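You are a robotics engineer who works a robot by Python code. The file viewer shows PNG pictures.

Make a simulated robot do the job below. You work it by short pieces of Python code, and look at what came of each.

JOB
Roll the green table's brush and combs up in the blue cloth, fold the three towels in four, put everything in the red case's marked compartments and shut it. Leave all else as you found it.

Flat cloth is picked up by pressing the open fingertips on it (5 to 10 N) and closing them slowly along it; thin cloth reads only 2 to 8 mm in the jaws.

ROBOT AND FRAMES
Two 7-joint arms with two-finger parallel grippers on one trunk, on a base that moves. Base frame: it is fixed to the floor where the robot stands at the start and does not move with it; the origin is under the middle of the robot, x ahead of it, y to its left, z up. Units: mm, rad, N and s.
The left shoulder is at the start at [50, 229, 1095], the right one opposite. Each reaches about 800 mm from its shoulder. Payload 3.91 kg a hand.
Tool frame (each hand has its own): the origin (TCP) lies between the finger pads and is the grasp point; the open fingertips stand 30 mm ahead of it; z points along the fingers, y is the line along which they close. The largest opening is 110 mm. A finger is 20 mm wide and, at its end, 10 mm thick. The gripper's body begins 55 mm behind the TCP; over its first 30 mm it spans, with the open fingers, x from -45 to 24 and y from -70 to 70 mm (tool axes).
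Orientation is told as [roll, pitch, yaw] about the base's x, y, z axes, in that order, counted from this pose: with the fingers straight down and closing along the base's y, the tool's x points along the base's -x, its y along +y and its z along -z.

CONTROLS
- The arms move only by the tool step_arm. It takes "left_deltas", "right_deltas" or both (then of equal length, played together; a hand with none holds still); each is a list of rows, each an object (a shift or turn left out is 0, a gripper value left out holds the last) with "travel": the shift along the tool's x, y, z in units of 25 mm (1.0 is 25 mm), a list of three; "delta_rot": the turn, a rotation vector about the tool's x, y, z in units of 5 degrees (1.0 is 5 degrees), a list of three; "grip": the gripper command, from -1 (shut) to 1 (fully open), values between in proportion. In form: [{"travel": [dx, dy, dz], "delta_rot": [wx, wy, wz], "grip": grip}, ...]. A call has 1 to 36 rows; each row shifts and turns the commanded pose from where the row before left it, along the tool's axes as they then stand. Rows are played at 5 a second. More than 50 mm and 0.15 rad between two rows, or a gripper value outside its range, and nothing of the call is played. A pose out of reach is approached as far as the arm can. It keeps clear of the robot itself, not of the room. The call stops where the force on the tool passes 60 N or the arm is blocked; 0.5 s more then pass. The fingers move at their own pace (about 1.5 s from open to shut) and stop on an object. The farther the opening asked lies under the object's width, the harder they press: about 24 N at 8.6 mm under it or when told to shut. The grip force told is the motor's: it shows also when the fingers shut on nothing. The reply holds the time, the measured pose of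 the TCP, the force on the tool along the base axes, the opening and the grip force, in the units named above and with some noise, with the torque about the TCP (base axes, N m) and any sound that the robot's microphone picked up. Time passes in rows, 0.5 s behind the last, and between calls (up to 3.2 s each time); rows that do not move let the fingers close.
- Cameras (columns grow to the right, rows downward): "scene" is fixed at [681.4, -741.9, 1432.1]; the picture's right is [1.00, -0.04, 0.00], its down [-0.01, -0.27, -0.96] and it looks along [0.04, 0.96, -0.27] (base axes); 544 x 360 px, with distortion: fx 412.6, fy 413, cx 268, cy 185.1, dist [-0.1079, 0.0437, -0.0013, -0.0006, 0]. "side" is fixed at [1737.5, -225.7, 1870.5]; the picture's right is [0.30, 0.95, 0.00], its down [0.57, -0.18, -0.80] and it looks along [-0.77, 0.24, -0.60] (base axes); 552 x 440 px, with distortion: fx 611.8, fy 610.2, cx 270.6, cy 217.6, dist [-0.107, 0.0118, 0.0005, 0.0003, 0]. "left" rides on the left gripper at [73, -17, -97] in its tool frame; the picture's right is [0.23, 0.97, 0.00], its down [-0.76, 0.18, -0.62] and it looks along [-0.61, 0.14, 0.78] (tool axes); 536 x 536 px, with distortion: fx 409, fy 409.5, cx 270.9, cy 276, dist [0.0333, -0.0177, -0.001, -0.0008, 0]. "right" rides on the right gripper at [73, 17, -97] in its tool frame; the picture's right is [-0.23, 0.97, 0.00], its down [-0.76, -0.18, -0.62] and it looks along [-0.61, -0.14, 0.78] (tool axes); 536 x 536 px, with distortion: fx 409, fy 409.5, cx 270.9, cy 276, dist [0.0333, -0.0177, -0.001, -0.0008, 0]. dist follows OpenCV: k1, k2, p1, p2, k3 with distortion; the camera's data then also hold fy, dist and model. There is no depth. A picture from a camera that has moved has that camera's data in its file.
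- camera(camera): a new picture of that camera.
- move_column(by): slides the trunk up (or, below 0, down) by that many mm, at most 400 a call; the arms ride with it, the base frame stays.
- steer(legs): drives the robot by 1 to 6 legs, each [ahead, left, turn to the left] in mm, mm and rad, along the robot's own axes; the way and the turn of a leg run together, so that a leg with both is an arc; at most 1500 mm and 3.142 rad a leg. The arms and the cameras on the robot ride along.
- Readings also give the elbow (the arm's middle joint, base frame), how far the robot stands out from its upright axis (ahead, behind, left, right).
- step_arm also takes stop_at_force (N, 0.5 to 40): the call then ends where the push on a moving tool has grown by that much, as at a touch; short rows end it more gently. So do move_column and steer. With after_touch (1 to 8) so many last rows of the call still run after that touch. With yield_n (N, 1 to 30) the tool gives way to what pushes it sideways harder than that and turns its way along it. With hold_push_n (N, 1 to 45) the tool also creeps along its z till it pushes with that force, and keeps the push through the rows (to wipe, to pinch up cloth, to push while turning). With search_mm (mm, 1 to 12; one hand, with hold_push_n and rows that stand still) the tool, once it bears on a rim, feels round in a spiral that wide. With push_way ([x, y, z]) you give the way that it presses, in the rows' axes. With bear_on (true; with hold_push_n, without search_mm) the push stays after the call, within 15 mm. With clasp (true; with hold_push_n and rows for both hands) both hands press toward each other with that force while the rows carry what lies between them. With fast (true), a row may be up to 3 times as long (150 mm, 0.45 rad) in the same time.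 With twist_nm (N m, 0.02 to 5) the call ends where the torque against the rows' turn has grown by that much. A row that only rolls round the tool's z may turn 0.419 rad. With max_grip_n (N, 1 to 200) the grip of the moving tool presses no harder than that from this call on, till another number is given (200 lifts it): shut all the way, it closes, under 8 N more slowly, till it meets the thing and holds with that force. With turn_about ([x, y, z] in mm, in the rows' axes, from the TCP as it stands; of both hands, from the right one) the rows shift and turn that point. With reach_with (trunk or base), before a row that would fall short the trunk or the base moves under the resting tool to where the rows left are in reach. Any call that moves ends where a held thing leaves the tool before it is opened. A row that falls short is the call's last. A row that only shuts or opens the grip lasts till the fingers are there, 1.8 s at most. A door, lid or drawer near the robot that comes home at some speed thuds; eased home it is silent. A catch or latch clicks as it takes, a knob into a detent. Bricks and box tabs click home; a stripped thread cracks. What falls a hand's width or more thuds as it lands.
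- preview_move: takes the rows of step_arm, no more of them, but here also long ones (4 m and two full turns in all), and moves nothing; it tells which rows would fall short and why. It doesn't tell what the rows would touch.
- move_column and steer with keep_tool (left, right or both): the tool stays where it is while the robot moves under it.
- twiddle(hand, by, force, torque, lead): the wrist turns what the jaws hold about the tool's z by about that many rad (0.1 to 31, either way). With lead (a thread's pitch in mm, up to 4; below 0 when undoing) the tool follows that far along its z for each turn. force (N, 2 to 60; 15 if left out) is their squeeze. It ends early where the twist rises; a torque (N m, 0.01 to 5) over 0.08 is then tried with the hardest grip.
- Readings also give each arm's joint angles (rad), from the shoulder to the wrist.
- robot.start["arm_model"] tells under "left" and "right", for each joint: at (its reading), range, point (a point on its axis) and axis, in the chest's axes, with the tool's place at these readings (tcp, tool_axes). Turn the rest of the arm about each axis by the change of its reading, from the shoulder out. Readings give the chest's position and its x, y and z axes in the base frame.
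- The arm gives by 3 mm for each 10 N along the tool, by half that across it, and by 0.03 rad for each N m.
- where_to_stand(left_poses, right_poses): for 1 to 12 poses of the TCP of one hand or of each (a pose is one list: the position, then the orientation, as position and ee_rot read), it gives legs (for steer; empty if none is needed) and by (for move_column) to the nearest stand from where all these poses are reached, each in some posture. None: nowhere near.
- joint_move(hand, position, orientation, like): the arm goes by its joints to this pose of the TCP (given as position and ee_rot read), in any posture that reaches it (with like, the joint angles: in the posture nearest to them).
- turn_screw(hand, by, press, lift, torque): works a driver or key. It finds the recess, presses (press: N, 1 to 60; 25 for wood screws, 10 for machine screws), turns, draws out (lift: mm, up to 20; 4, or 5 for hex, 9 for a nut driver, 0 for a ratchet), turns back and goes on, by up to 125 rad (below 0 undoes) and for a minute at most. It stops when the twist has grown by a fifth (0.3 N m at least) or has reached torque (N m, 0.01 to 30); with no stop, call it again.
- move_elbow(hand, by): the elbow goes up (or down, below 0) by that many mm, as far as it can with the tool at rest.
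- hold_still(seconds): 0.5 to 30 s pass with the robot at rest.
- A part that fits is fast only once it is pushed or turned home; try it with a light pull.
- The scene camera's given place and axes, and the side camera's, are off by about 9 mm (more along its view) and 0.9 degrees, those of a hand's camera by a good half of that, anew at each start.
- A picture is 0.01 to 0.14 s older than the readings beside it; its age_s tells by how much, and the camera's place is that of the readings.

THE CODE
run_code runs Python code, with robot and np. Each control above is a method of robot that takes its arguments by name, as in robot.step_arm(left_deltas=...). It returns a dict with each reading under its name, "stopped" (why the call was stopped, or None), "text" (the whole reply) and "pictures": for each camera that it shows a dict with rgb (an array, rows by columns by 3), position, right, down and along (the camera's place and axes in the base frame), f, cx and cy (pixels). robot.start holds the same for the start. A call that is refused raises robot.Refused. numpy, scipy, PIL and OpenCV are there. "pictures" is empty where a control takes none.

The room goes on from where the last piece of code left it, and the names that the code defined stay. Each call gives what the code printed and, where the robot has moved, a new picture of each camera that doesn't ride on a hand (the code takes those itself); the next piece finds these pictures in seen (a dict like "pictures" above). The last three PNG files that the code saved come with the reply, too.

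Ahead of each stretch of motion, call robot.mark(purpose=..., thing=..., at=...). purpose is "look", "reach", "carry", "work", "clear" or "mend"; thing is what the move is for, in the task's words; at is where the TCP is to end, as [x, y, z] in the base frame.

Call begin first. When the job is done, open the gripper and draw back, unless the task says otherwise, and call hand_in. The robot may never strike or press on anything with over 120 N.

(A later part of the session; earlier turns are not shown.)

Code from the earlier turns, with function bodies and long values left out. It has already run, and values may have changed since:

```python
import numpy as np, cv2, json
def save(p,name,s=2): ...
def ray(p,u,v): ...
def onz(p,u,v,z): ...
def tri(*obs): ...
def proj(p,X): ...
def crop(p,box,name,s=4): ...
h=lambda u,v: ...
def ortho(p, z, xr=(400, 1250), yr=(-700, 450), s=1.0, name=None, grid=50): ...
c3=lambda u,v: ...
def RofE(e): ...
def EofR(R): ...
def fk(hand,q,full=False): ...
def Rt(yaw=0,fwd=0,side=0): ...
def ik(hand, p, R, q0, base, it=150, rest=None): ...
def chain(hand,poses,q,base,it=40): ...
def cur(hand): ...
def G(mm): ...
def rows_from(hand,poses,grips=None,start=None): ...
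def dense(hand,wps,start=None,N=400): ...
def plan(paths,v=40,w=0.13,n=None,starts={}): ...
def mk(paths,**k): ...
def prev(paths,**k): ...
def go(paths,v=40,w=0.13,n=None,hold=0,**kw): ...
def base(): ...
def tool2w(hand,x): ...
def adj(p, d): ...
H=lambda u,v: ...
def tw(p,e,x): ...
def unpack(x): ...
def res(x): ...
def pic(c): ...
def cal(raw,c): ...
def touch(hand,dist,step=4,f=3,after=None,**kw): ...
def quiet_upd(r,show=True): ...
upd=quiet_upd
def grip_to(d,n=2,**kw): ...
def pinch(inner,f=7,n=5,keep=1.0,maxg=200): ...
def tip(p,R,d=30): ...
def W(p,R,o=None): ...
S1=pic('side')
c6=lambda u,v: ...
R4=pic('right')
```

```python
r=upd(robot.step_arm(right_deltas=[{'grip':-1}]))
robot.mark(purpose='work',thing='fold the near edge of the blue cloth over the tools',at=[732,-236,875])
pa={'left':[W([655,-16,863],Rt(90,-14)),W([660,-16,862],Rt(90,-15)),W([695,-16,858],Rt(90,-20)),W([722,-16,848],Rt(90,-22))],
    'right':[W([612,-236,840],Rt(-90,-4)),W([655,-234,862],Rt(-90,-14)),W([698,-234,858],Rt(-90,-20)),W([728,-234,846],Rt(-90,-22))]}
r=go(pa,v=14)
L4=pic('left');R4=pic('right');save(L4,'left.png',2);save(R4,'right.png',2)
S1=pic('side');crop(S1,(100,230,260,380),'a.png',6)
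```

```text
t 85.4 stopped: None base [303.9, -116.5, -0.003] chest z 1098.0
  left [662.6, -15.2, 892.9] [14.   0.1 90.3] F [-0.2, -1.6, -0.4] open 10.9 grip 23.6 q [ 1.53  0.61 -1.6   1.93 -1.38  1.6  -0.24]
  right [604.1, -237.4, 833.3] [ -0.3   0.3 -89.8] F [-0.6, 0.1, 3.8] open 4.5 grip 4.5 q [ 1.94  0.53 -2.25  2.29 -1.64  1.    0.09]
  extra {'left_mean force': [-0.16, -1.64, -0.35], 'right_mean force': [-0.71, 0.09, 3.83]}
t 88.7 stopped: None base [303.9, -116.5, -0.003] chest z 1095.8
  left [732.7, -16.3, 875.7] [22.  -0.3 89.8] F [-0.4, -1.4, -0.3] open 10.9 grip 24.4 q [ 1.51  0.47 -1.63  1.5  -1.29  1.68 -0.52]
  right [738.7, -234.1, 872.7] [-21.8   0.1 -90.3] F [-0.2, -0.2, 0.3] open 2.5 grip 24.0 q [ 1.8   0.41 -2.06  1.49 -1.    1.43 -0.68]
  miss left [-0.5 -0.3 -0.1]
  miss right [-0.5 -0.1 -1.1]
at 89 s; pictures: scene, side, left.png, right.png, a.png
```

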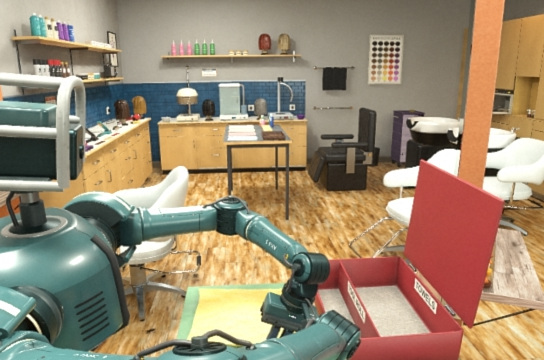

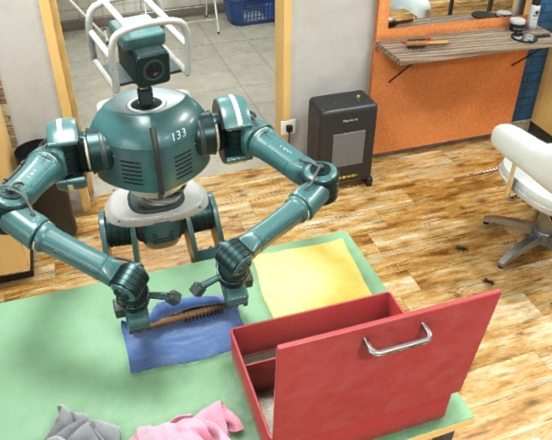

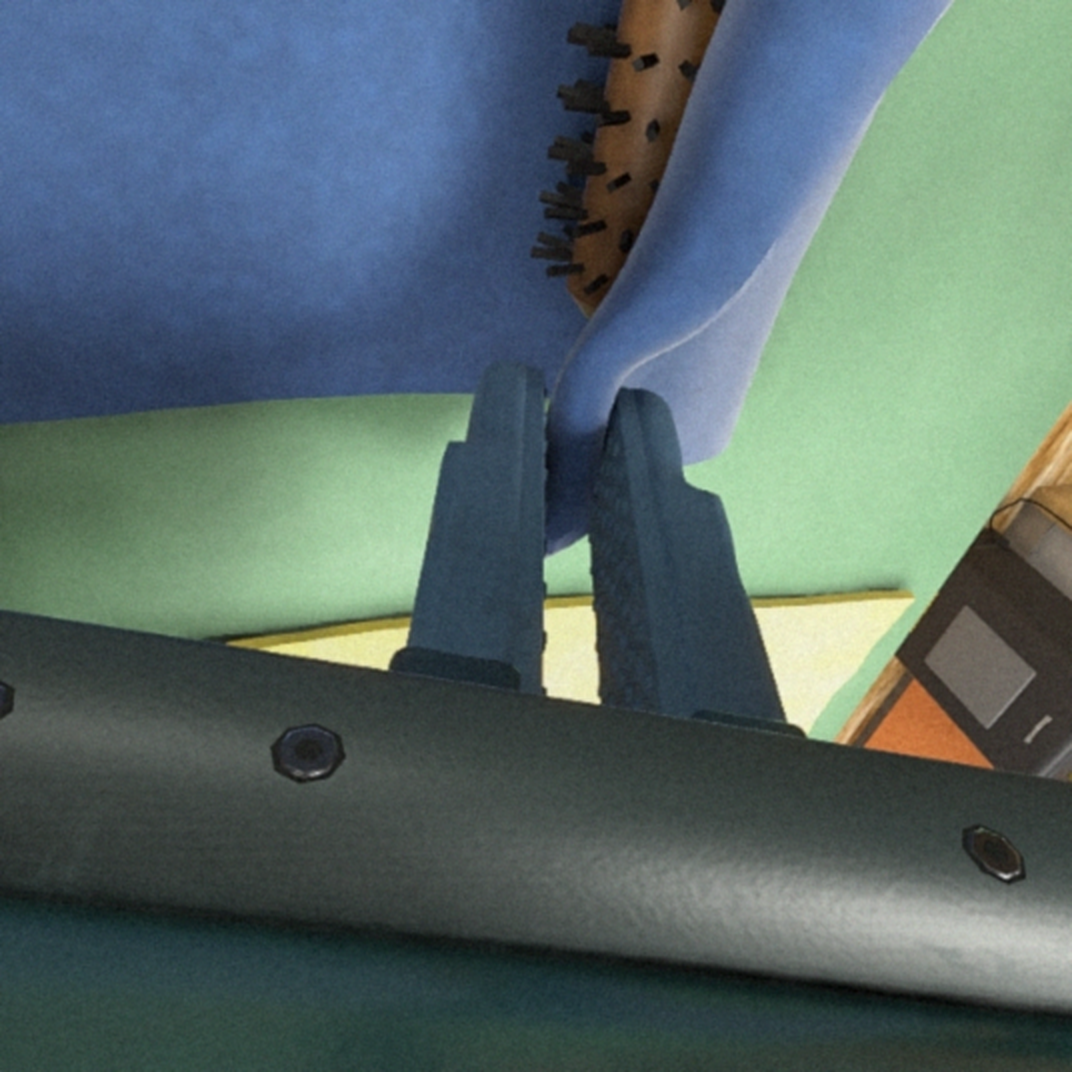

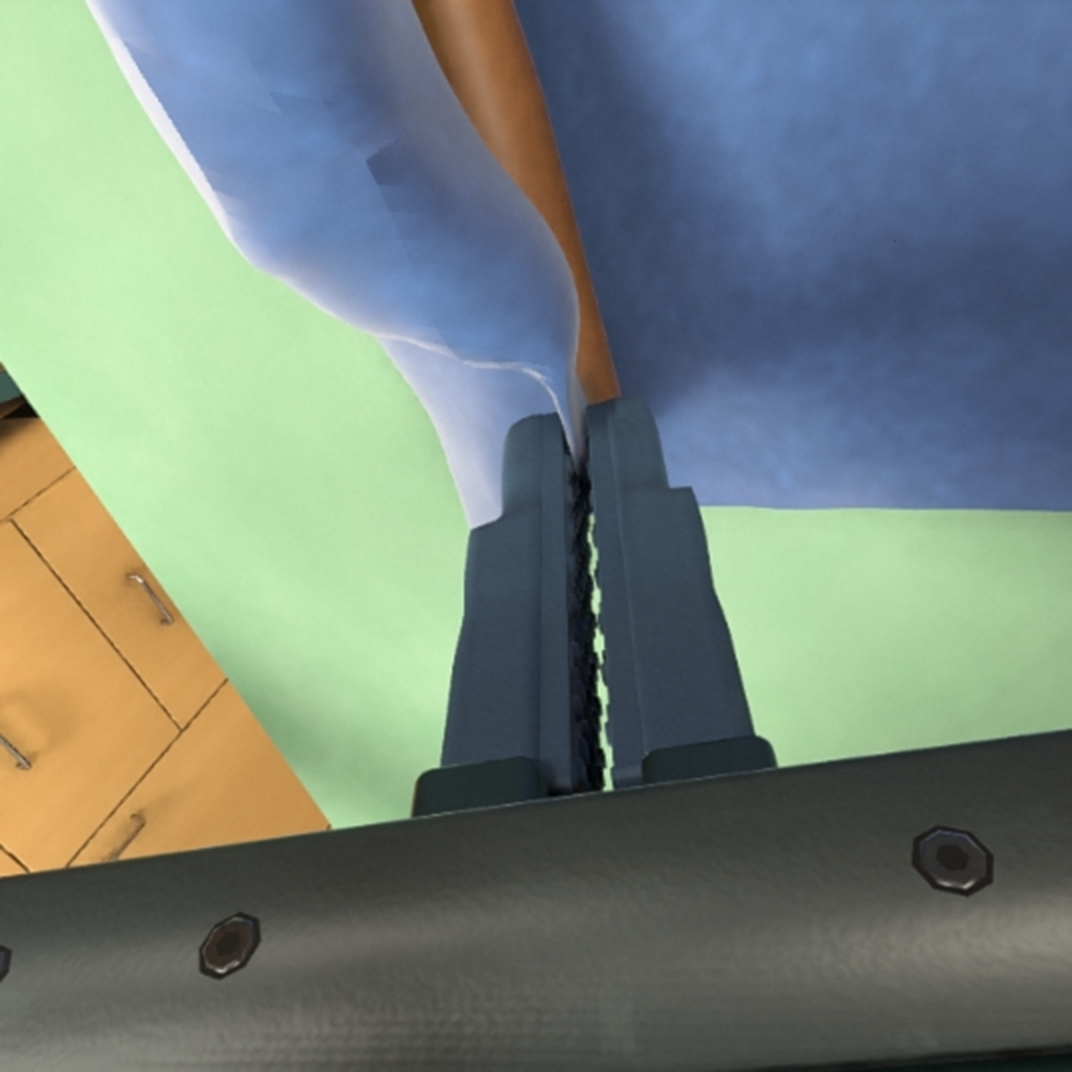

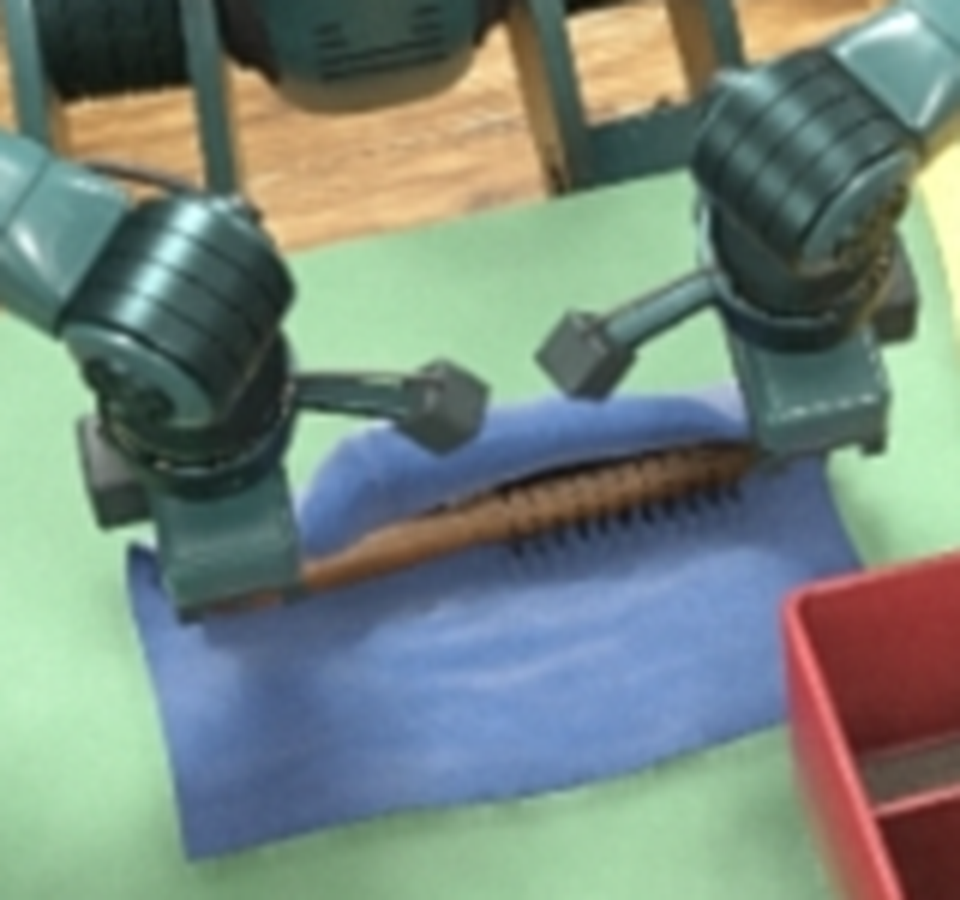

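```python
pa={'left':[W([738,-15,844],Rt(90,-17)),W([750,-14,830],Rt(90,-11))],
    'right':[W([745,-236,840],Rt(-90,-22)),W([758,-238,822],Rt(-90,-22))]}
r=go(pa,v=8)
L4=pic('left');R4=pic('right');save(L4,'left.png',2);save(R4,'right.png',2)
S1=pic('side');crop(S1,(100,230,260,380),'a.png',6)
```

```text
t 90.6 stopped: None base [303.9, -116.5, -0.003] chest z 1095.8
  left [756.8, -14.1, 859.0] [11.1  0.1 89.9] F [-0.1, -0.9, -0.4] open 10.9 grip 24.3 q [ 1.51  0.49 -1.65  1.56 -1.45  1.56 -0.51]
  right [769.1, -238.1, 849.4] [-21.9  -0.4 -89.8] F [-0.1, -0.2, -0.1] open 2.5 grip 24.3 q [ 1.73  0.35 -2.07  1.31 -1.02  1.46 -0.78]
  miss left [ 1.1 -0.1 -0.4]
  miss right [-0.1 -0.1 -0.4]
at 91 s; pictures: scene, side, left.png, right.png, a.png
```

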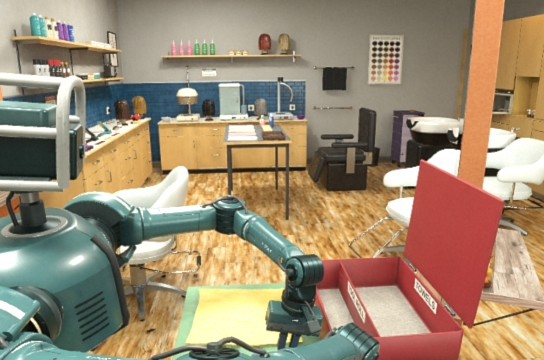

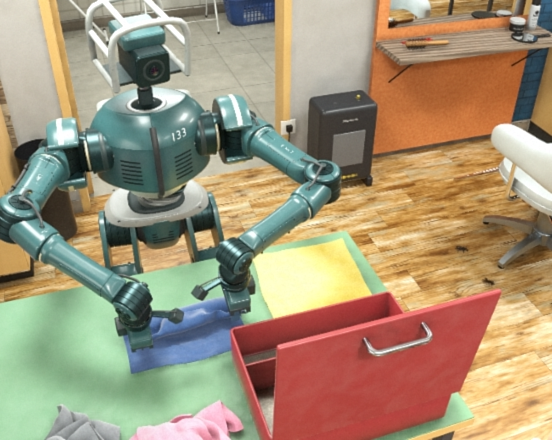

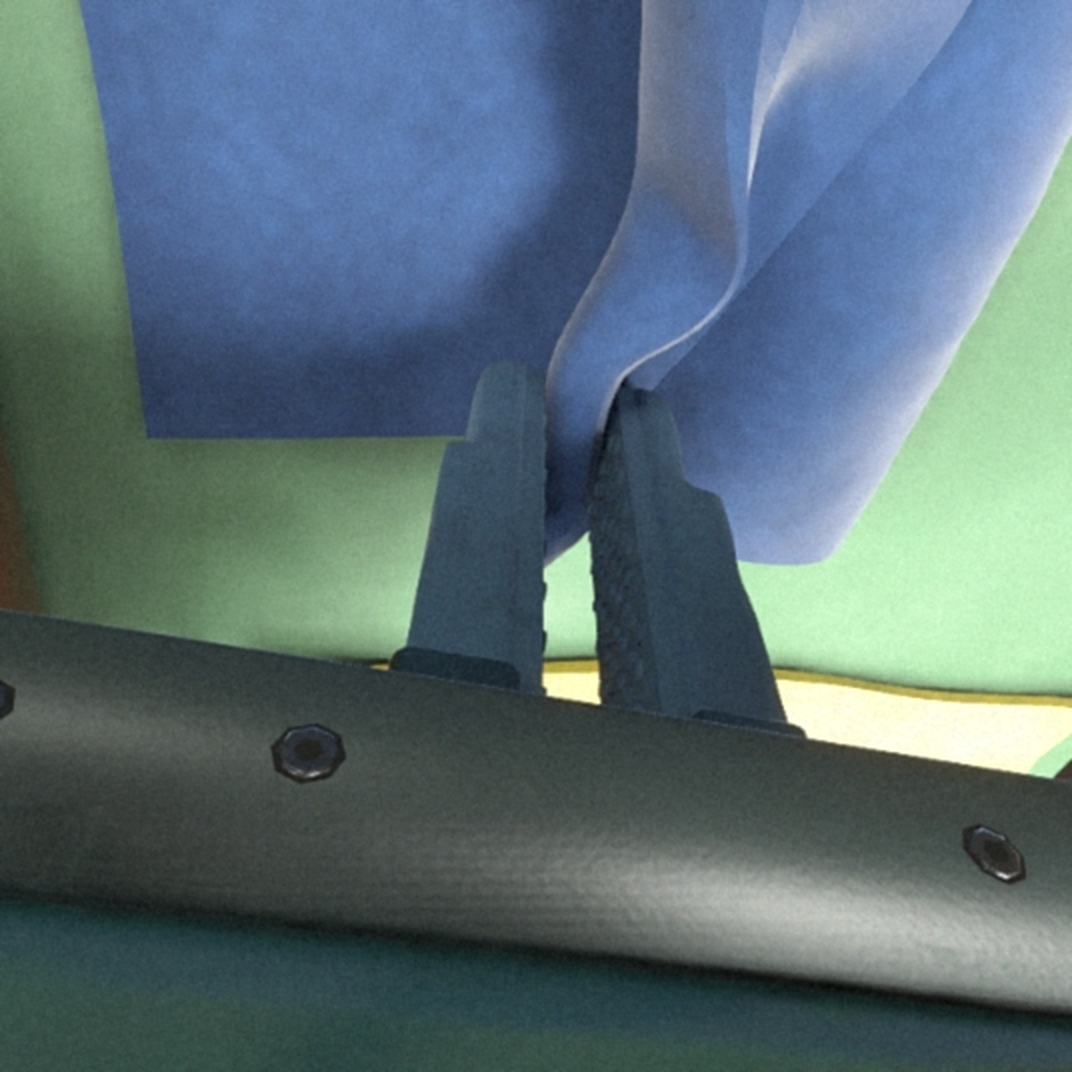

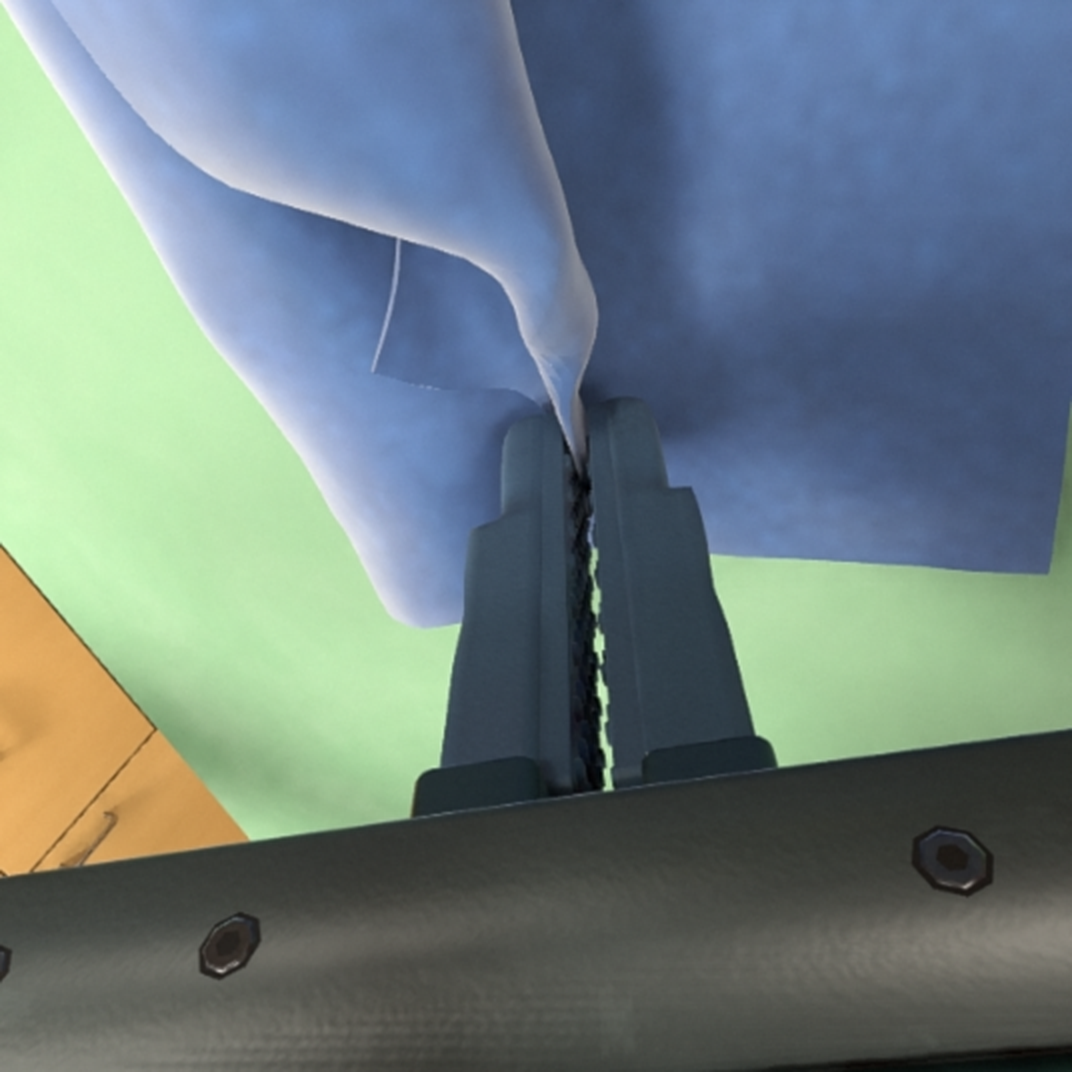

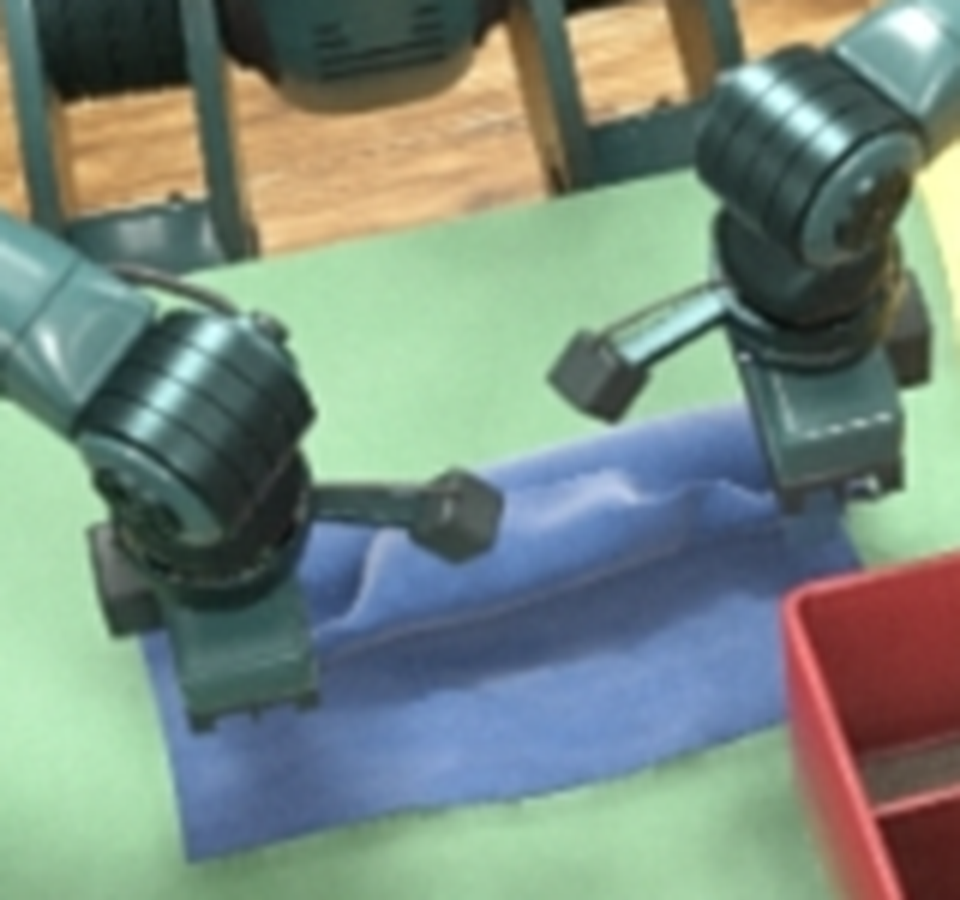

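```python
robot.mark(purpose='clear',thing='flap of the blue cloth',at=[750,-238,915])
r=grip_to({'left':40,'right':36},n=1)
pa={'left':[W([752,-14,862],Rt(90,-9)),W([735,-14,892],Rt(90,0))],
    'right':[W([766,-238,855],Rt(-90,-15)),W([740,-238,892],Rt(-90,0))]}
r=go(pa,v=20)
L4=pic('left');R4=pic('right');save(L4,'left.png',2);save(R4,'right.png',2)
S1=pic('side');crop(S1,(100,230,260,380),'a.png',6)
```

```text
t 91.5 stopped: None base [303.9, -116.5, -0.003] chest z 1095.8
  left [757.0, -14.1, 858.8] [11.1  0.1 89.9] F [-0.1, -0.9, -0.1] open 39.8 grip 0.0 q [ 1.51  0.49 -1.65  1.56 -1.45  1.56 -0.51]
  right [769.2, -238.1, 849.3] [-21.9  -0.4 -89.8] F [0.1, -0.3, 0.0] open 35.6 grip 0.0 q [ 1.72  0.35 -2.07  1.31 -1.02  1.46 -0.78]
  extra {'left_mean force': [-0.2, -0.9, -0.16], 'right_mean force': [0.01, -0.28, 0.12]}
t 93.4 stopped: None base [303.9, -116.5, -0.003] chest z 1097.2
  left [734.1, -14.1, 922.2] [-0.4 -0.1 90.4] F [0.0, -0.4, -0.5] open 39.8 grip 0.2 q [ 1.64  0.59 -1.6   1.84 -1.52  1.56 -0.31]
  right [741.2, -237.9, 922.5] [ -0.2   0.2 -90.1] F [0.1, -0.3, 0.0] open 35.6 grip 0.0 q [ 2.02  0.52 -2.08  1.81 -1.24  1.22 -0.44]
  miss left [-0.9 -0.1  0.2]
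  miss right [1.2 0.1 0.5]
at 93 s; pictures: scene, side, left.png, right.png, a.png
```

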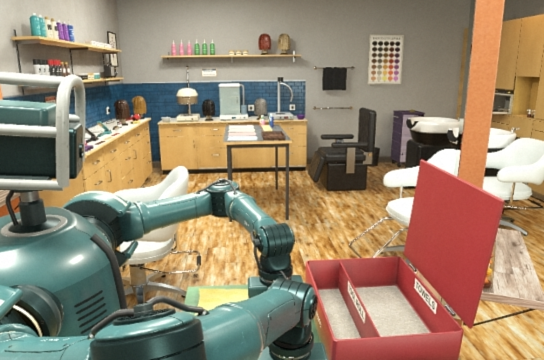

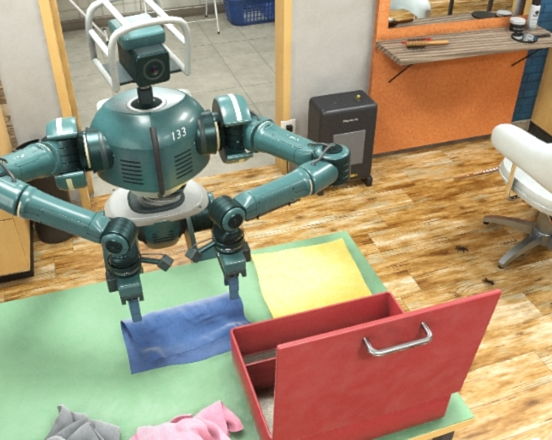

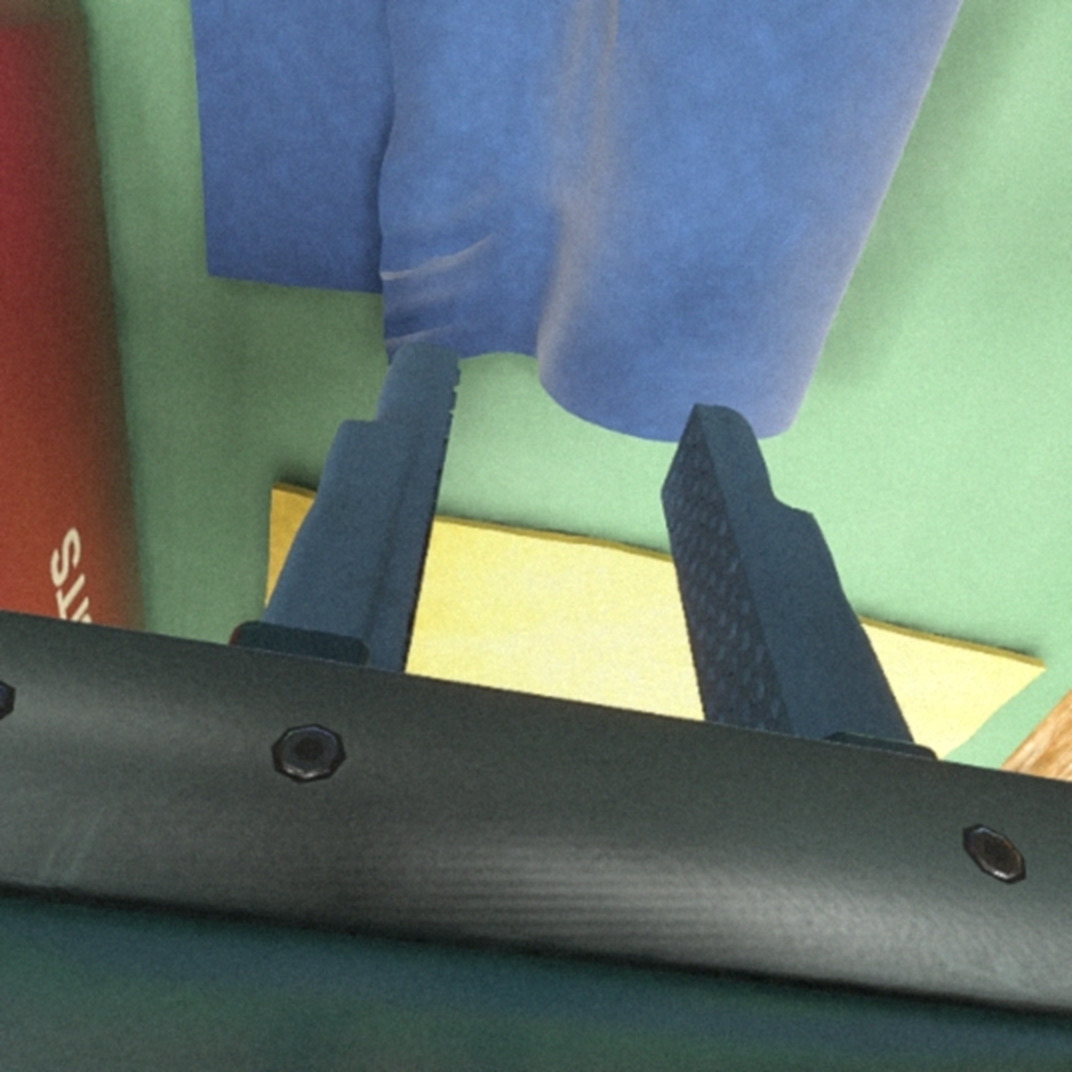

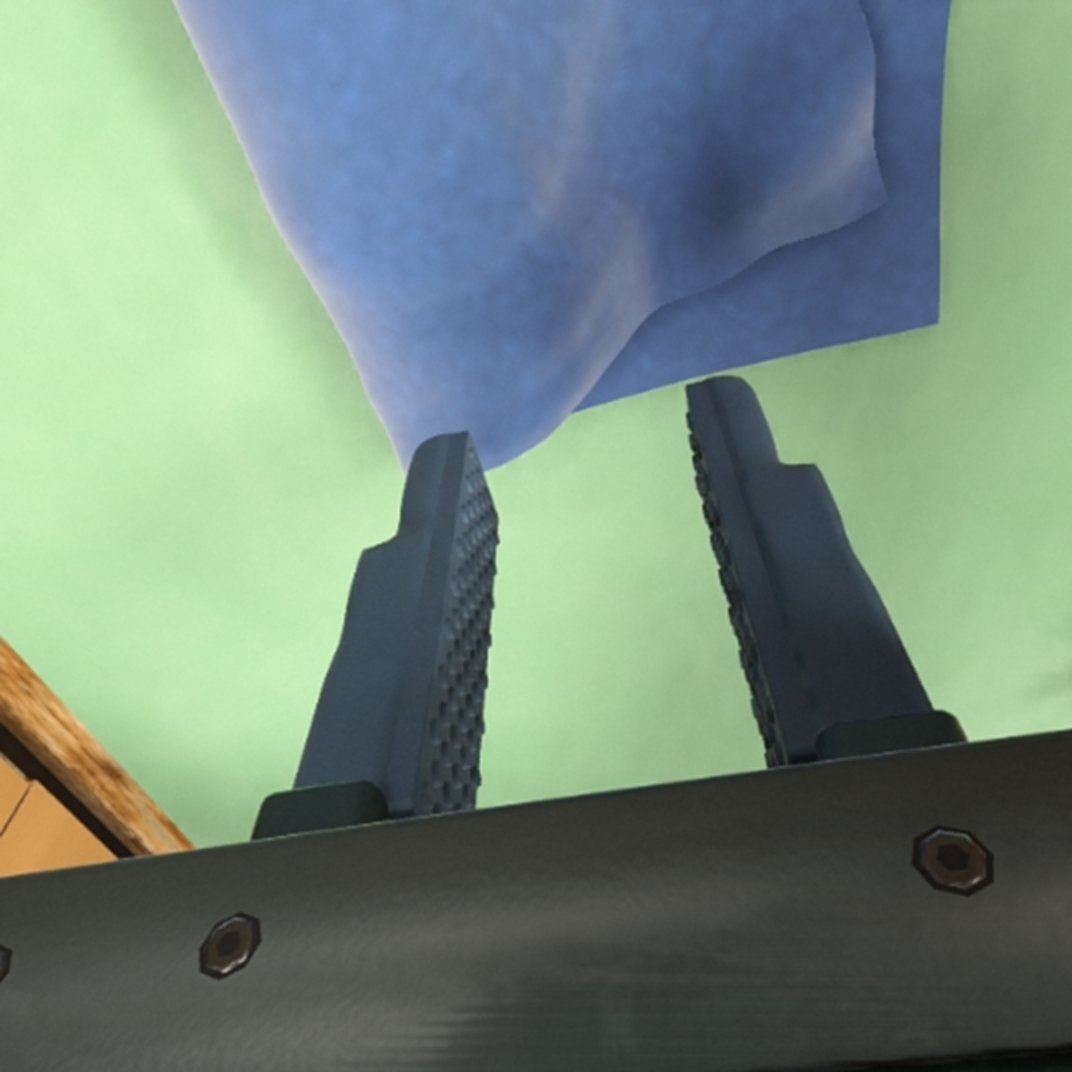

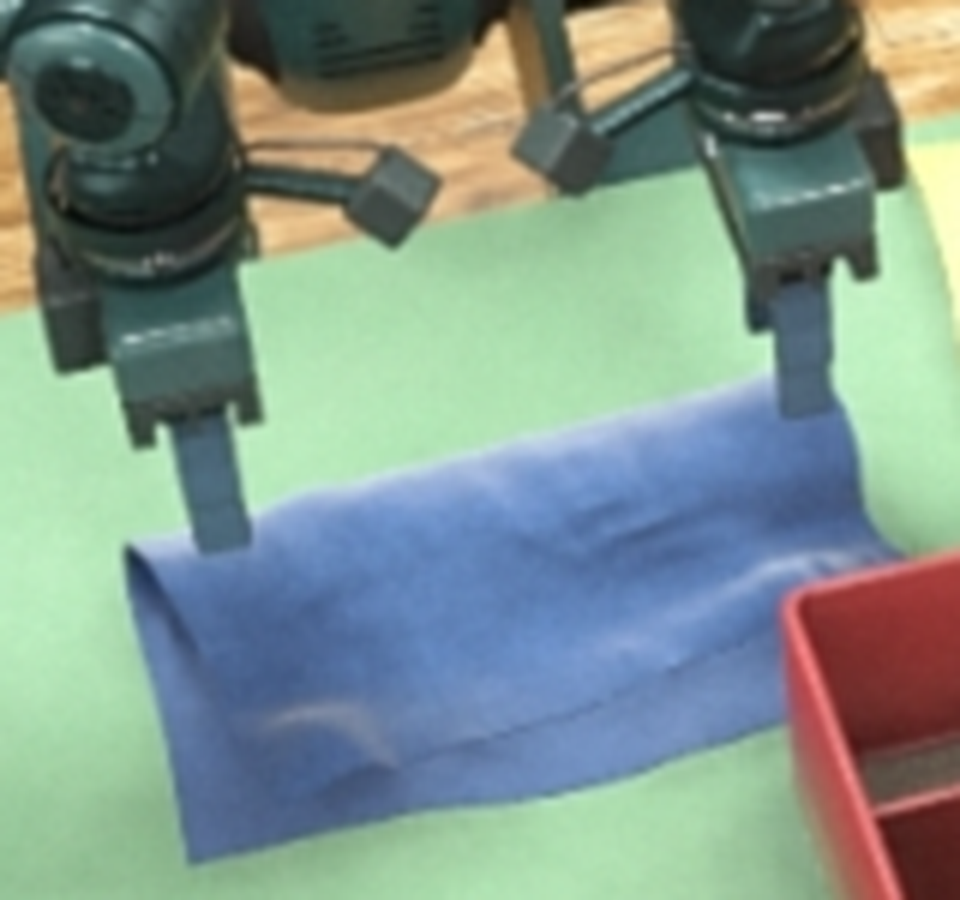

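```python
for z in (803,820,835):
    print(z,'L rear',[onz(L4,*h(*uv),z).round() for uv in [(960,0),(875,220),(800,420)]],'L front',[onz(L4,*h(*uv),z).round() for uv in [(580,30),(560,200),(540,360)]])
    print(z,'R rear',[onz(R4,*h(*uv),z).round() for uv in [(175,0),(280,230),(400,465)]],'R front',[onz(R4,*h(*uv),z).round() for uv in [(590,30),(555,190),(630,260)]])
print('flap edge',[onz(L4,*h(*uv),804).round() for uv in [(388,10),(382,270),(388,360)]],[onz(R4,*h(*uv),804).round() for uv in [(862,5),(886,202),(655,312)]])
print('tail edge',[onz(L4,*h(*uv),801).round() for uv in [(192,5),(208,274)]],[onz(R4,*h(*uv),801).round() for uv in [(950,5),(939,323)]])
for uv in [(310,500),(500,448),(700,400)]:
    print([onz(S1,*c6(*uv),z).round() for z in (820,830,840,850)])
ortho(S1,803,xr=(480,900),yr=(-350,100),s=2.2,name='o1.png')
```

```text
803 L rear [array([663., -86., 803.]), array([659., -40., 803.]), array([653.,  17., 803.])] L front [array([742., -61., 803.]), array([737., -26., 803.]), array([732.,  17., 803.])]
803 R rear [array([ 670., -162.,  803.]), array([ 672., -211.,  803.]), array([ 677., -283.,  803.])] R front [array([ 755., -188.,  803.]), array([ 741., -217.,  803.]), array([ 755., -238.,  803.])]
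820 L rear [array([670., -85., 820.]), array([667., -43., 820.]), array([661.,   9., 820.])] L front [array([743., -63., 820.]), array([739., -30., 820.]), array([734.,   9., 820.])]
820 R rear [array([ 677., -162.,  820.]), array([ 678., -207.,  820.]), array([ 683., -273.,  820.])] R front [array([ 755., -186.,  820.]), array([ 741., -213.,  820.]), array([ 755., -232.,  820.])]
835 L rear [array([677., -85., 835.]), array([673., -46., 835.]), array([668.,   2., 835.])] L front [array([743., -64., 835.]), array([740., -34., 835.]), array([735.,   2., 835.])]
835 R rear [array([ 683., -162.,  835.]), array([ 684., -204.,  835.]), array([ 689., -265.,  835.])] R front [array([ 755., -184.,  835.]), array([ 742., -209.,  835.]), array([ 755., -227.,  835.])]
flap edge [array([783., -55., 804.]), array([778.,   2., 804.]), array([774.,  27., 804.])] [array([ 812., -197.,  804.]), array([ 818., -239.,  804.]), array([ 760., -253.,  804.])]
tail edge [array([826., -45., 801.]), array([824.,  15., 801.])] [array([ 831., -202.,  801.]), array([ 833., -275.,  801.])]
[array([ 680., -203.,  820.]), array([ 691., -204.,  830.]), array([ 701., -204.,  840.]), array([ 711., -204.,  850.])]
[array([ 674., -126.,  820.]), array([ 684., -127.,  830.]), array([ 694., -127.,  840.]), array([ 704., -128.,  850.])]
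[array([671., -42., 820.]), array([681., -44., 830.]), array([691., -46., 840.]), array([701., -48., 850.])]
at 93 s; pictures: o1.png
```

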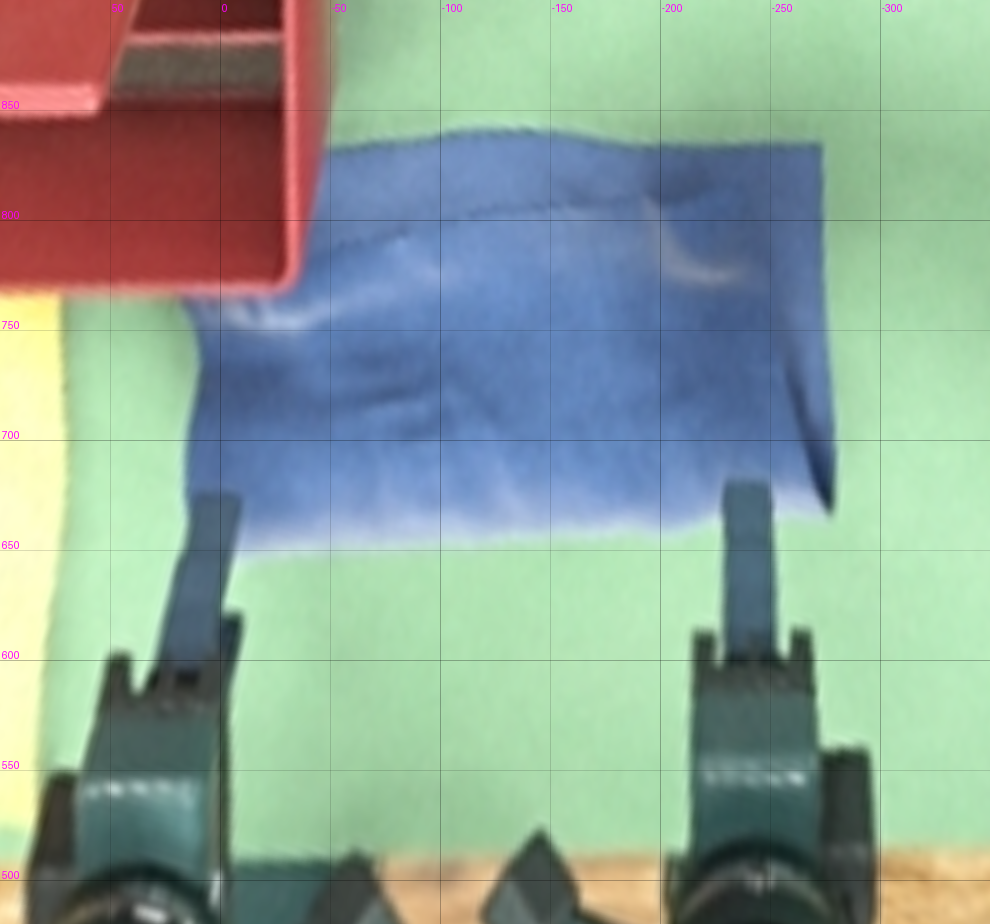

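```python
robot.mark(purpose='reach',thing='top of the bundle in the blue cloth',at=[734,-113,872])
pa={'left':[W([725,50,895],Rt(90),56),W([715,95,895],Rt(90),56)],
    'right':[W([737,-170,885],Rt(-90),13),W([734,-113,856],Rt(-90),13)]}
prev(pa,v=25)
r=go(pa,v=25)
r=touch('right',24,step=3,f=1.5)
R4=pic('right');save(R4,'right.png',2)
```

```text
7 rows: every row is in reach
t 95.1 stopped: None base [303.9, -116.5, -0.003] chest z 1097.5
  left [715.0, 95.2, 925.1] [ 0.  -0.1 89.9] F [0.0, -0.5, -0.1] open 55.7 grip 0.1 q [ 1.63  0.93 -1.58  2.   -1.52  1.59 -0.51]
  right [733.1, -112.5, 886.5] [ -0.1   0.1 -90.1] F [0.2, -0.1, 0.1] open 12.6 grip 0.1 q [ 1.9   0.15 -2.04  1.62 -1.24  1.16 -0.26]
  miss left [0.  0.2 0.1]
  miss right [-0.9  0.5  0.5]
t 97.1 stopped: stopped in row 8 (right hand): the force on the tool changed by as much as was asked; the commanded pose now lies on the row's line, as far along as the tool got base [303.9, -116.5, -0.003] chest z 1097.4
  left [715.0, 95.0, 925.1] [ 0.1 -0.1 89.9] F [-0.1, -0.4, -0.1] open 55.7 grip 0.0 q [ 1.63  0.93 -1.59  1.99 -1.52  1.59 -0.51]
  right [733.8, -113.1, 869.5] [ -0.1   0.2 -90.1] F [-0.1, -0.2, 0.7] open 12.6 grip 0.0 q [ 1.87  0.14 -2.05  1.61 -1.26  1.14 -0.25]
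at 98 s; pictures: scene, side, right.png
```

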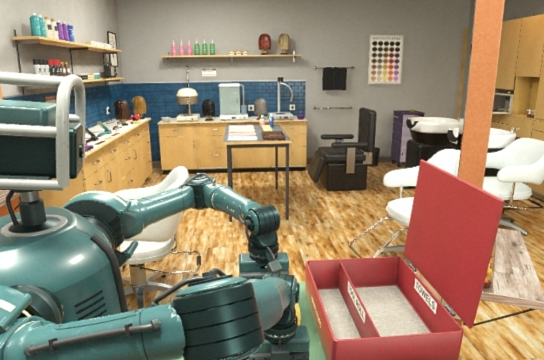

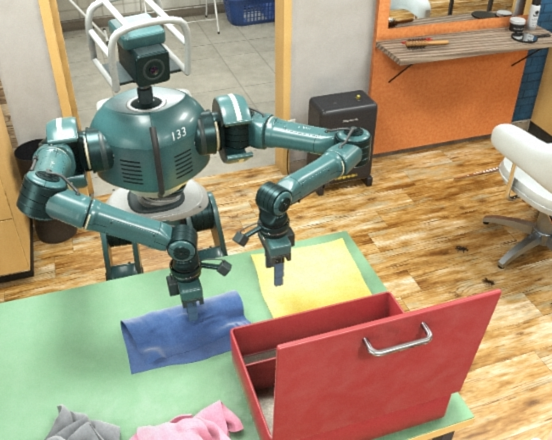

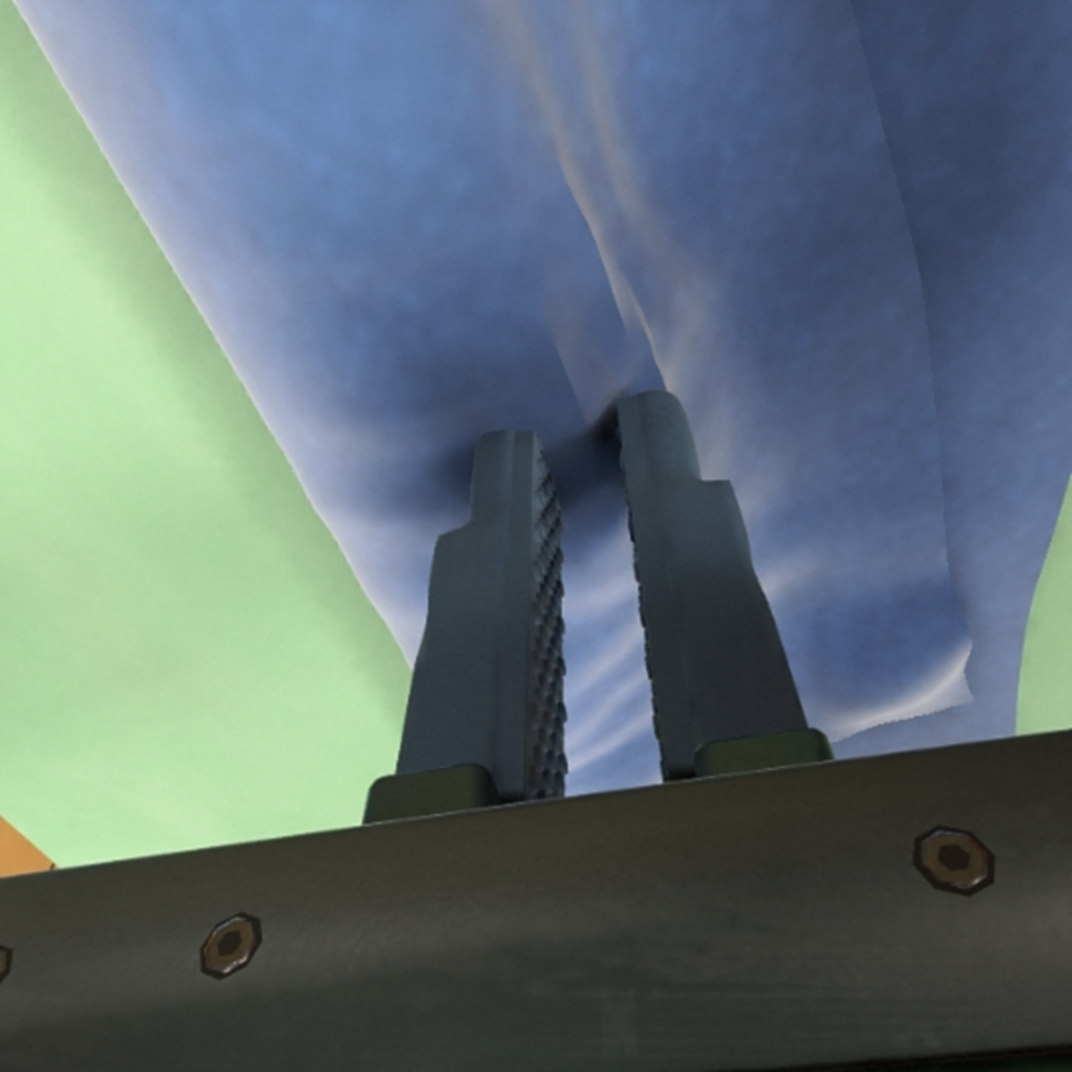

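```python
def slide(hand,d,n,f,pre=1):
    p,R=cur(hand);t=(R.T@np.array(d,float)/n/25).tolist()
    return upd(robot.step_arm(**{hand+'_deltas':[{} for _ in range(pre)]+[{'travel':t} for _ in range(n)]},hold_push_n=f))
robot.mark(purpose='work',thing='roll the bundle back to tuck the flap in',at=[645,-113,868])
r=slide('right',[-48,0,0],9,2.5)
R4=pic('right');save(R4,'right.png',2)
S1=pic('side');crop(S1,(100,230,260,380),'a.png',6)
```

```text
t 100.2 stopped: None base [303.9, -116.5, -0.003] chest z 1097.5
  left [715.1, 95.0, 925.1] [ 0.1 -0.1 89.9] F [-0.2, -0.4, -0.2] open 55.7 grip 0.1 q [ 1.63  0.93 -1.59  1.99 -1.52  1.59 -0.51]
  right [686.5, -113.0, 870.5] [  0.1   0.2 -90.1] F [1.5, -0.3, 2.6] open 12.6 grip 0.7 q [ 1.91  0.16 -2.05  1.8  -1.31  1.09 -0.09]
at 100 s; pictures: scene, side, right.png, a.png
```

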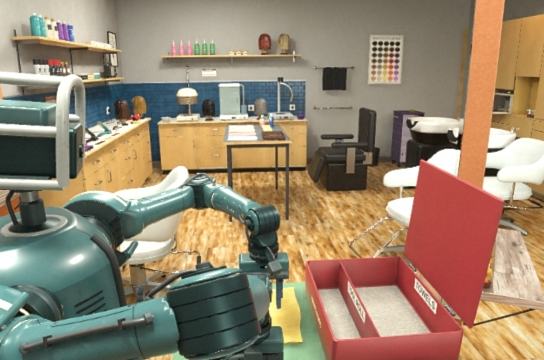

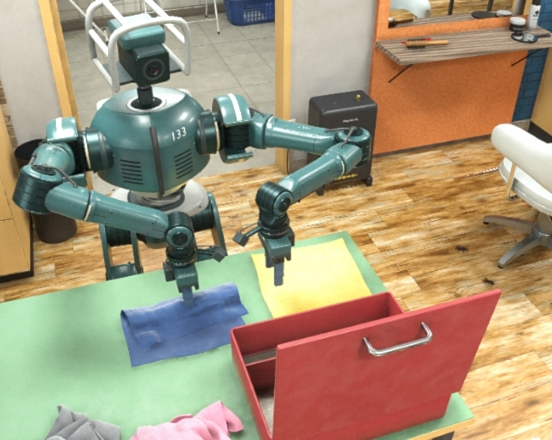

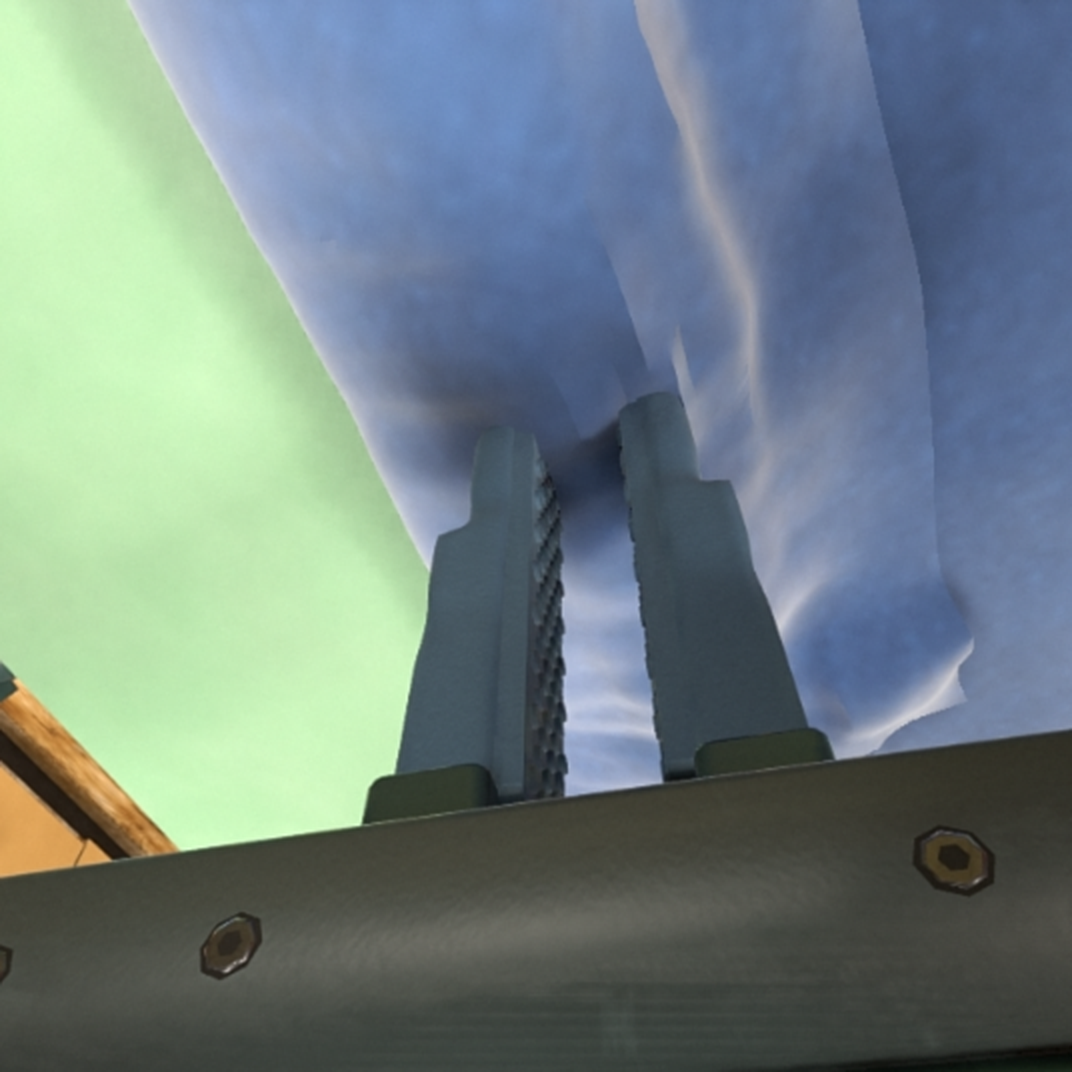

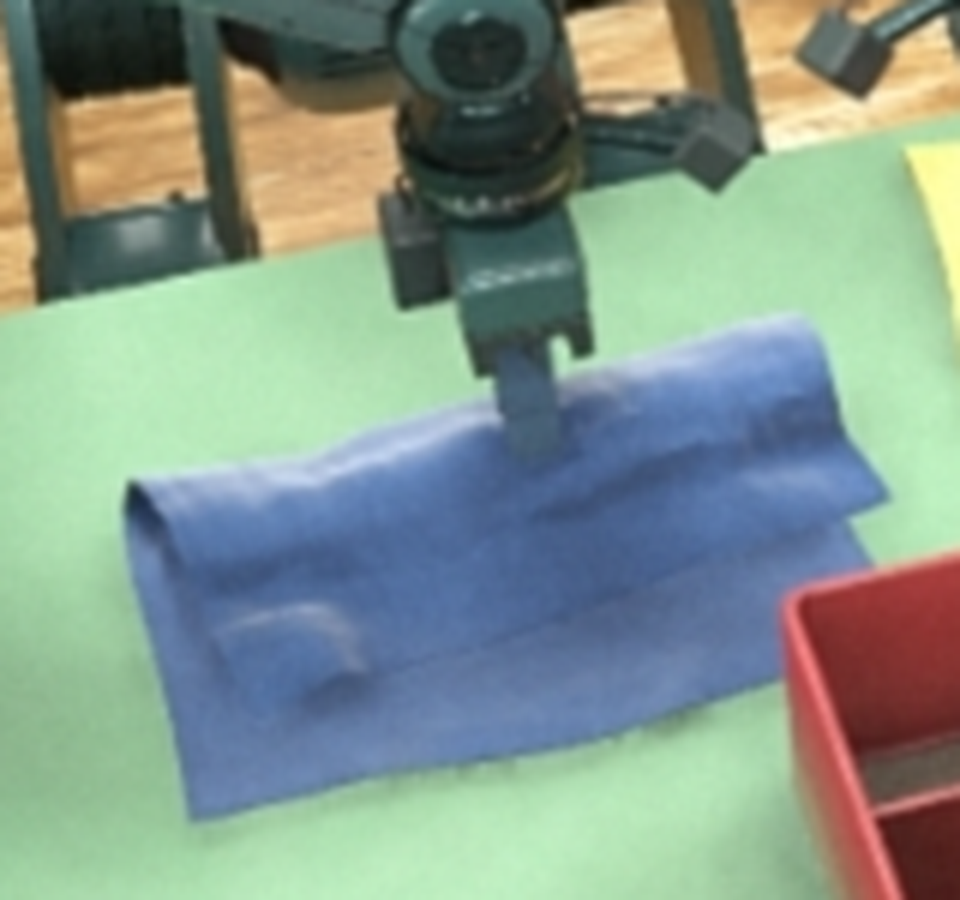

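```python
ortho(S1,803,xr=(480,900),yr=(-350,100),s=2.2,name='o1.png')
ortho(R4,803,xr=(560,860),yr=(-330,0),s=3,name='o2.png')
```

```text
at 100 s; pictures: o1.png, o2.png
```

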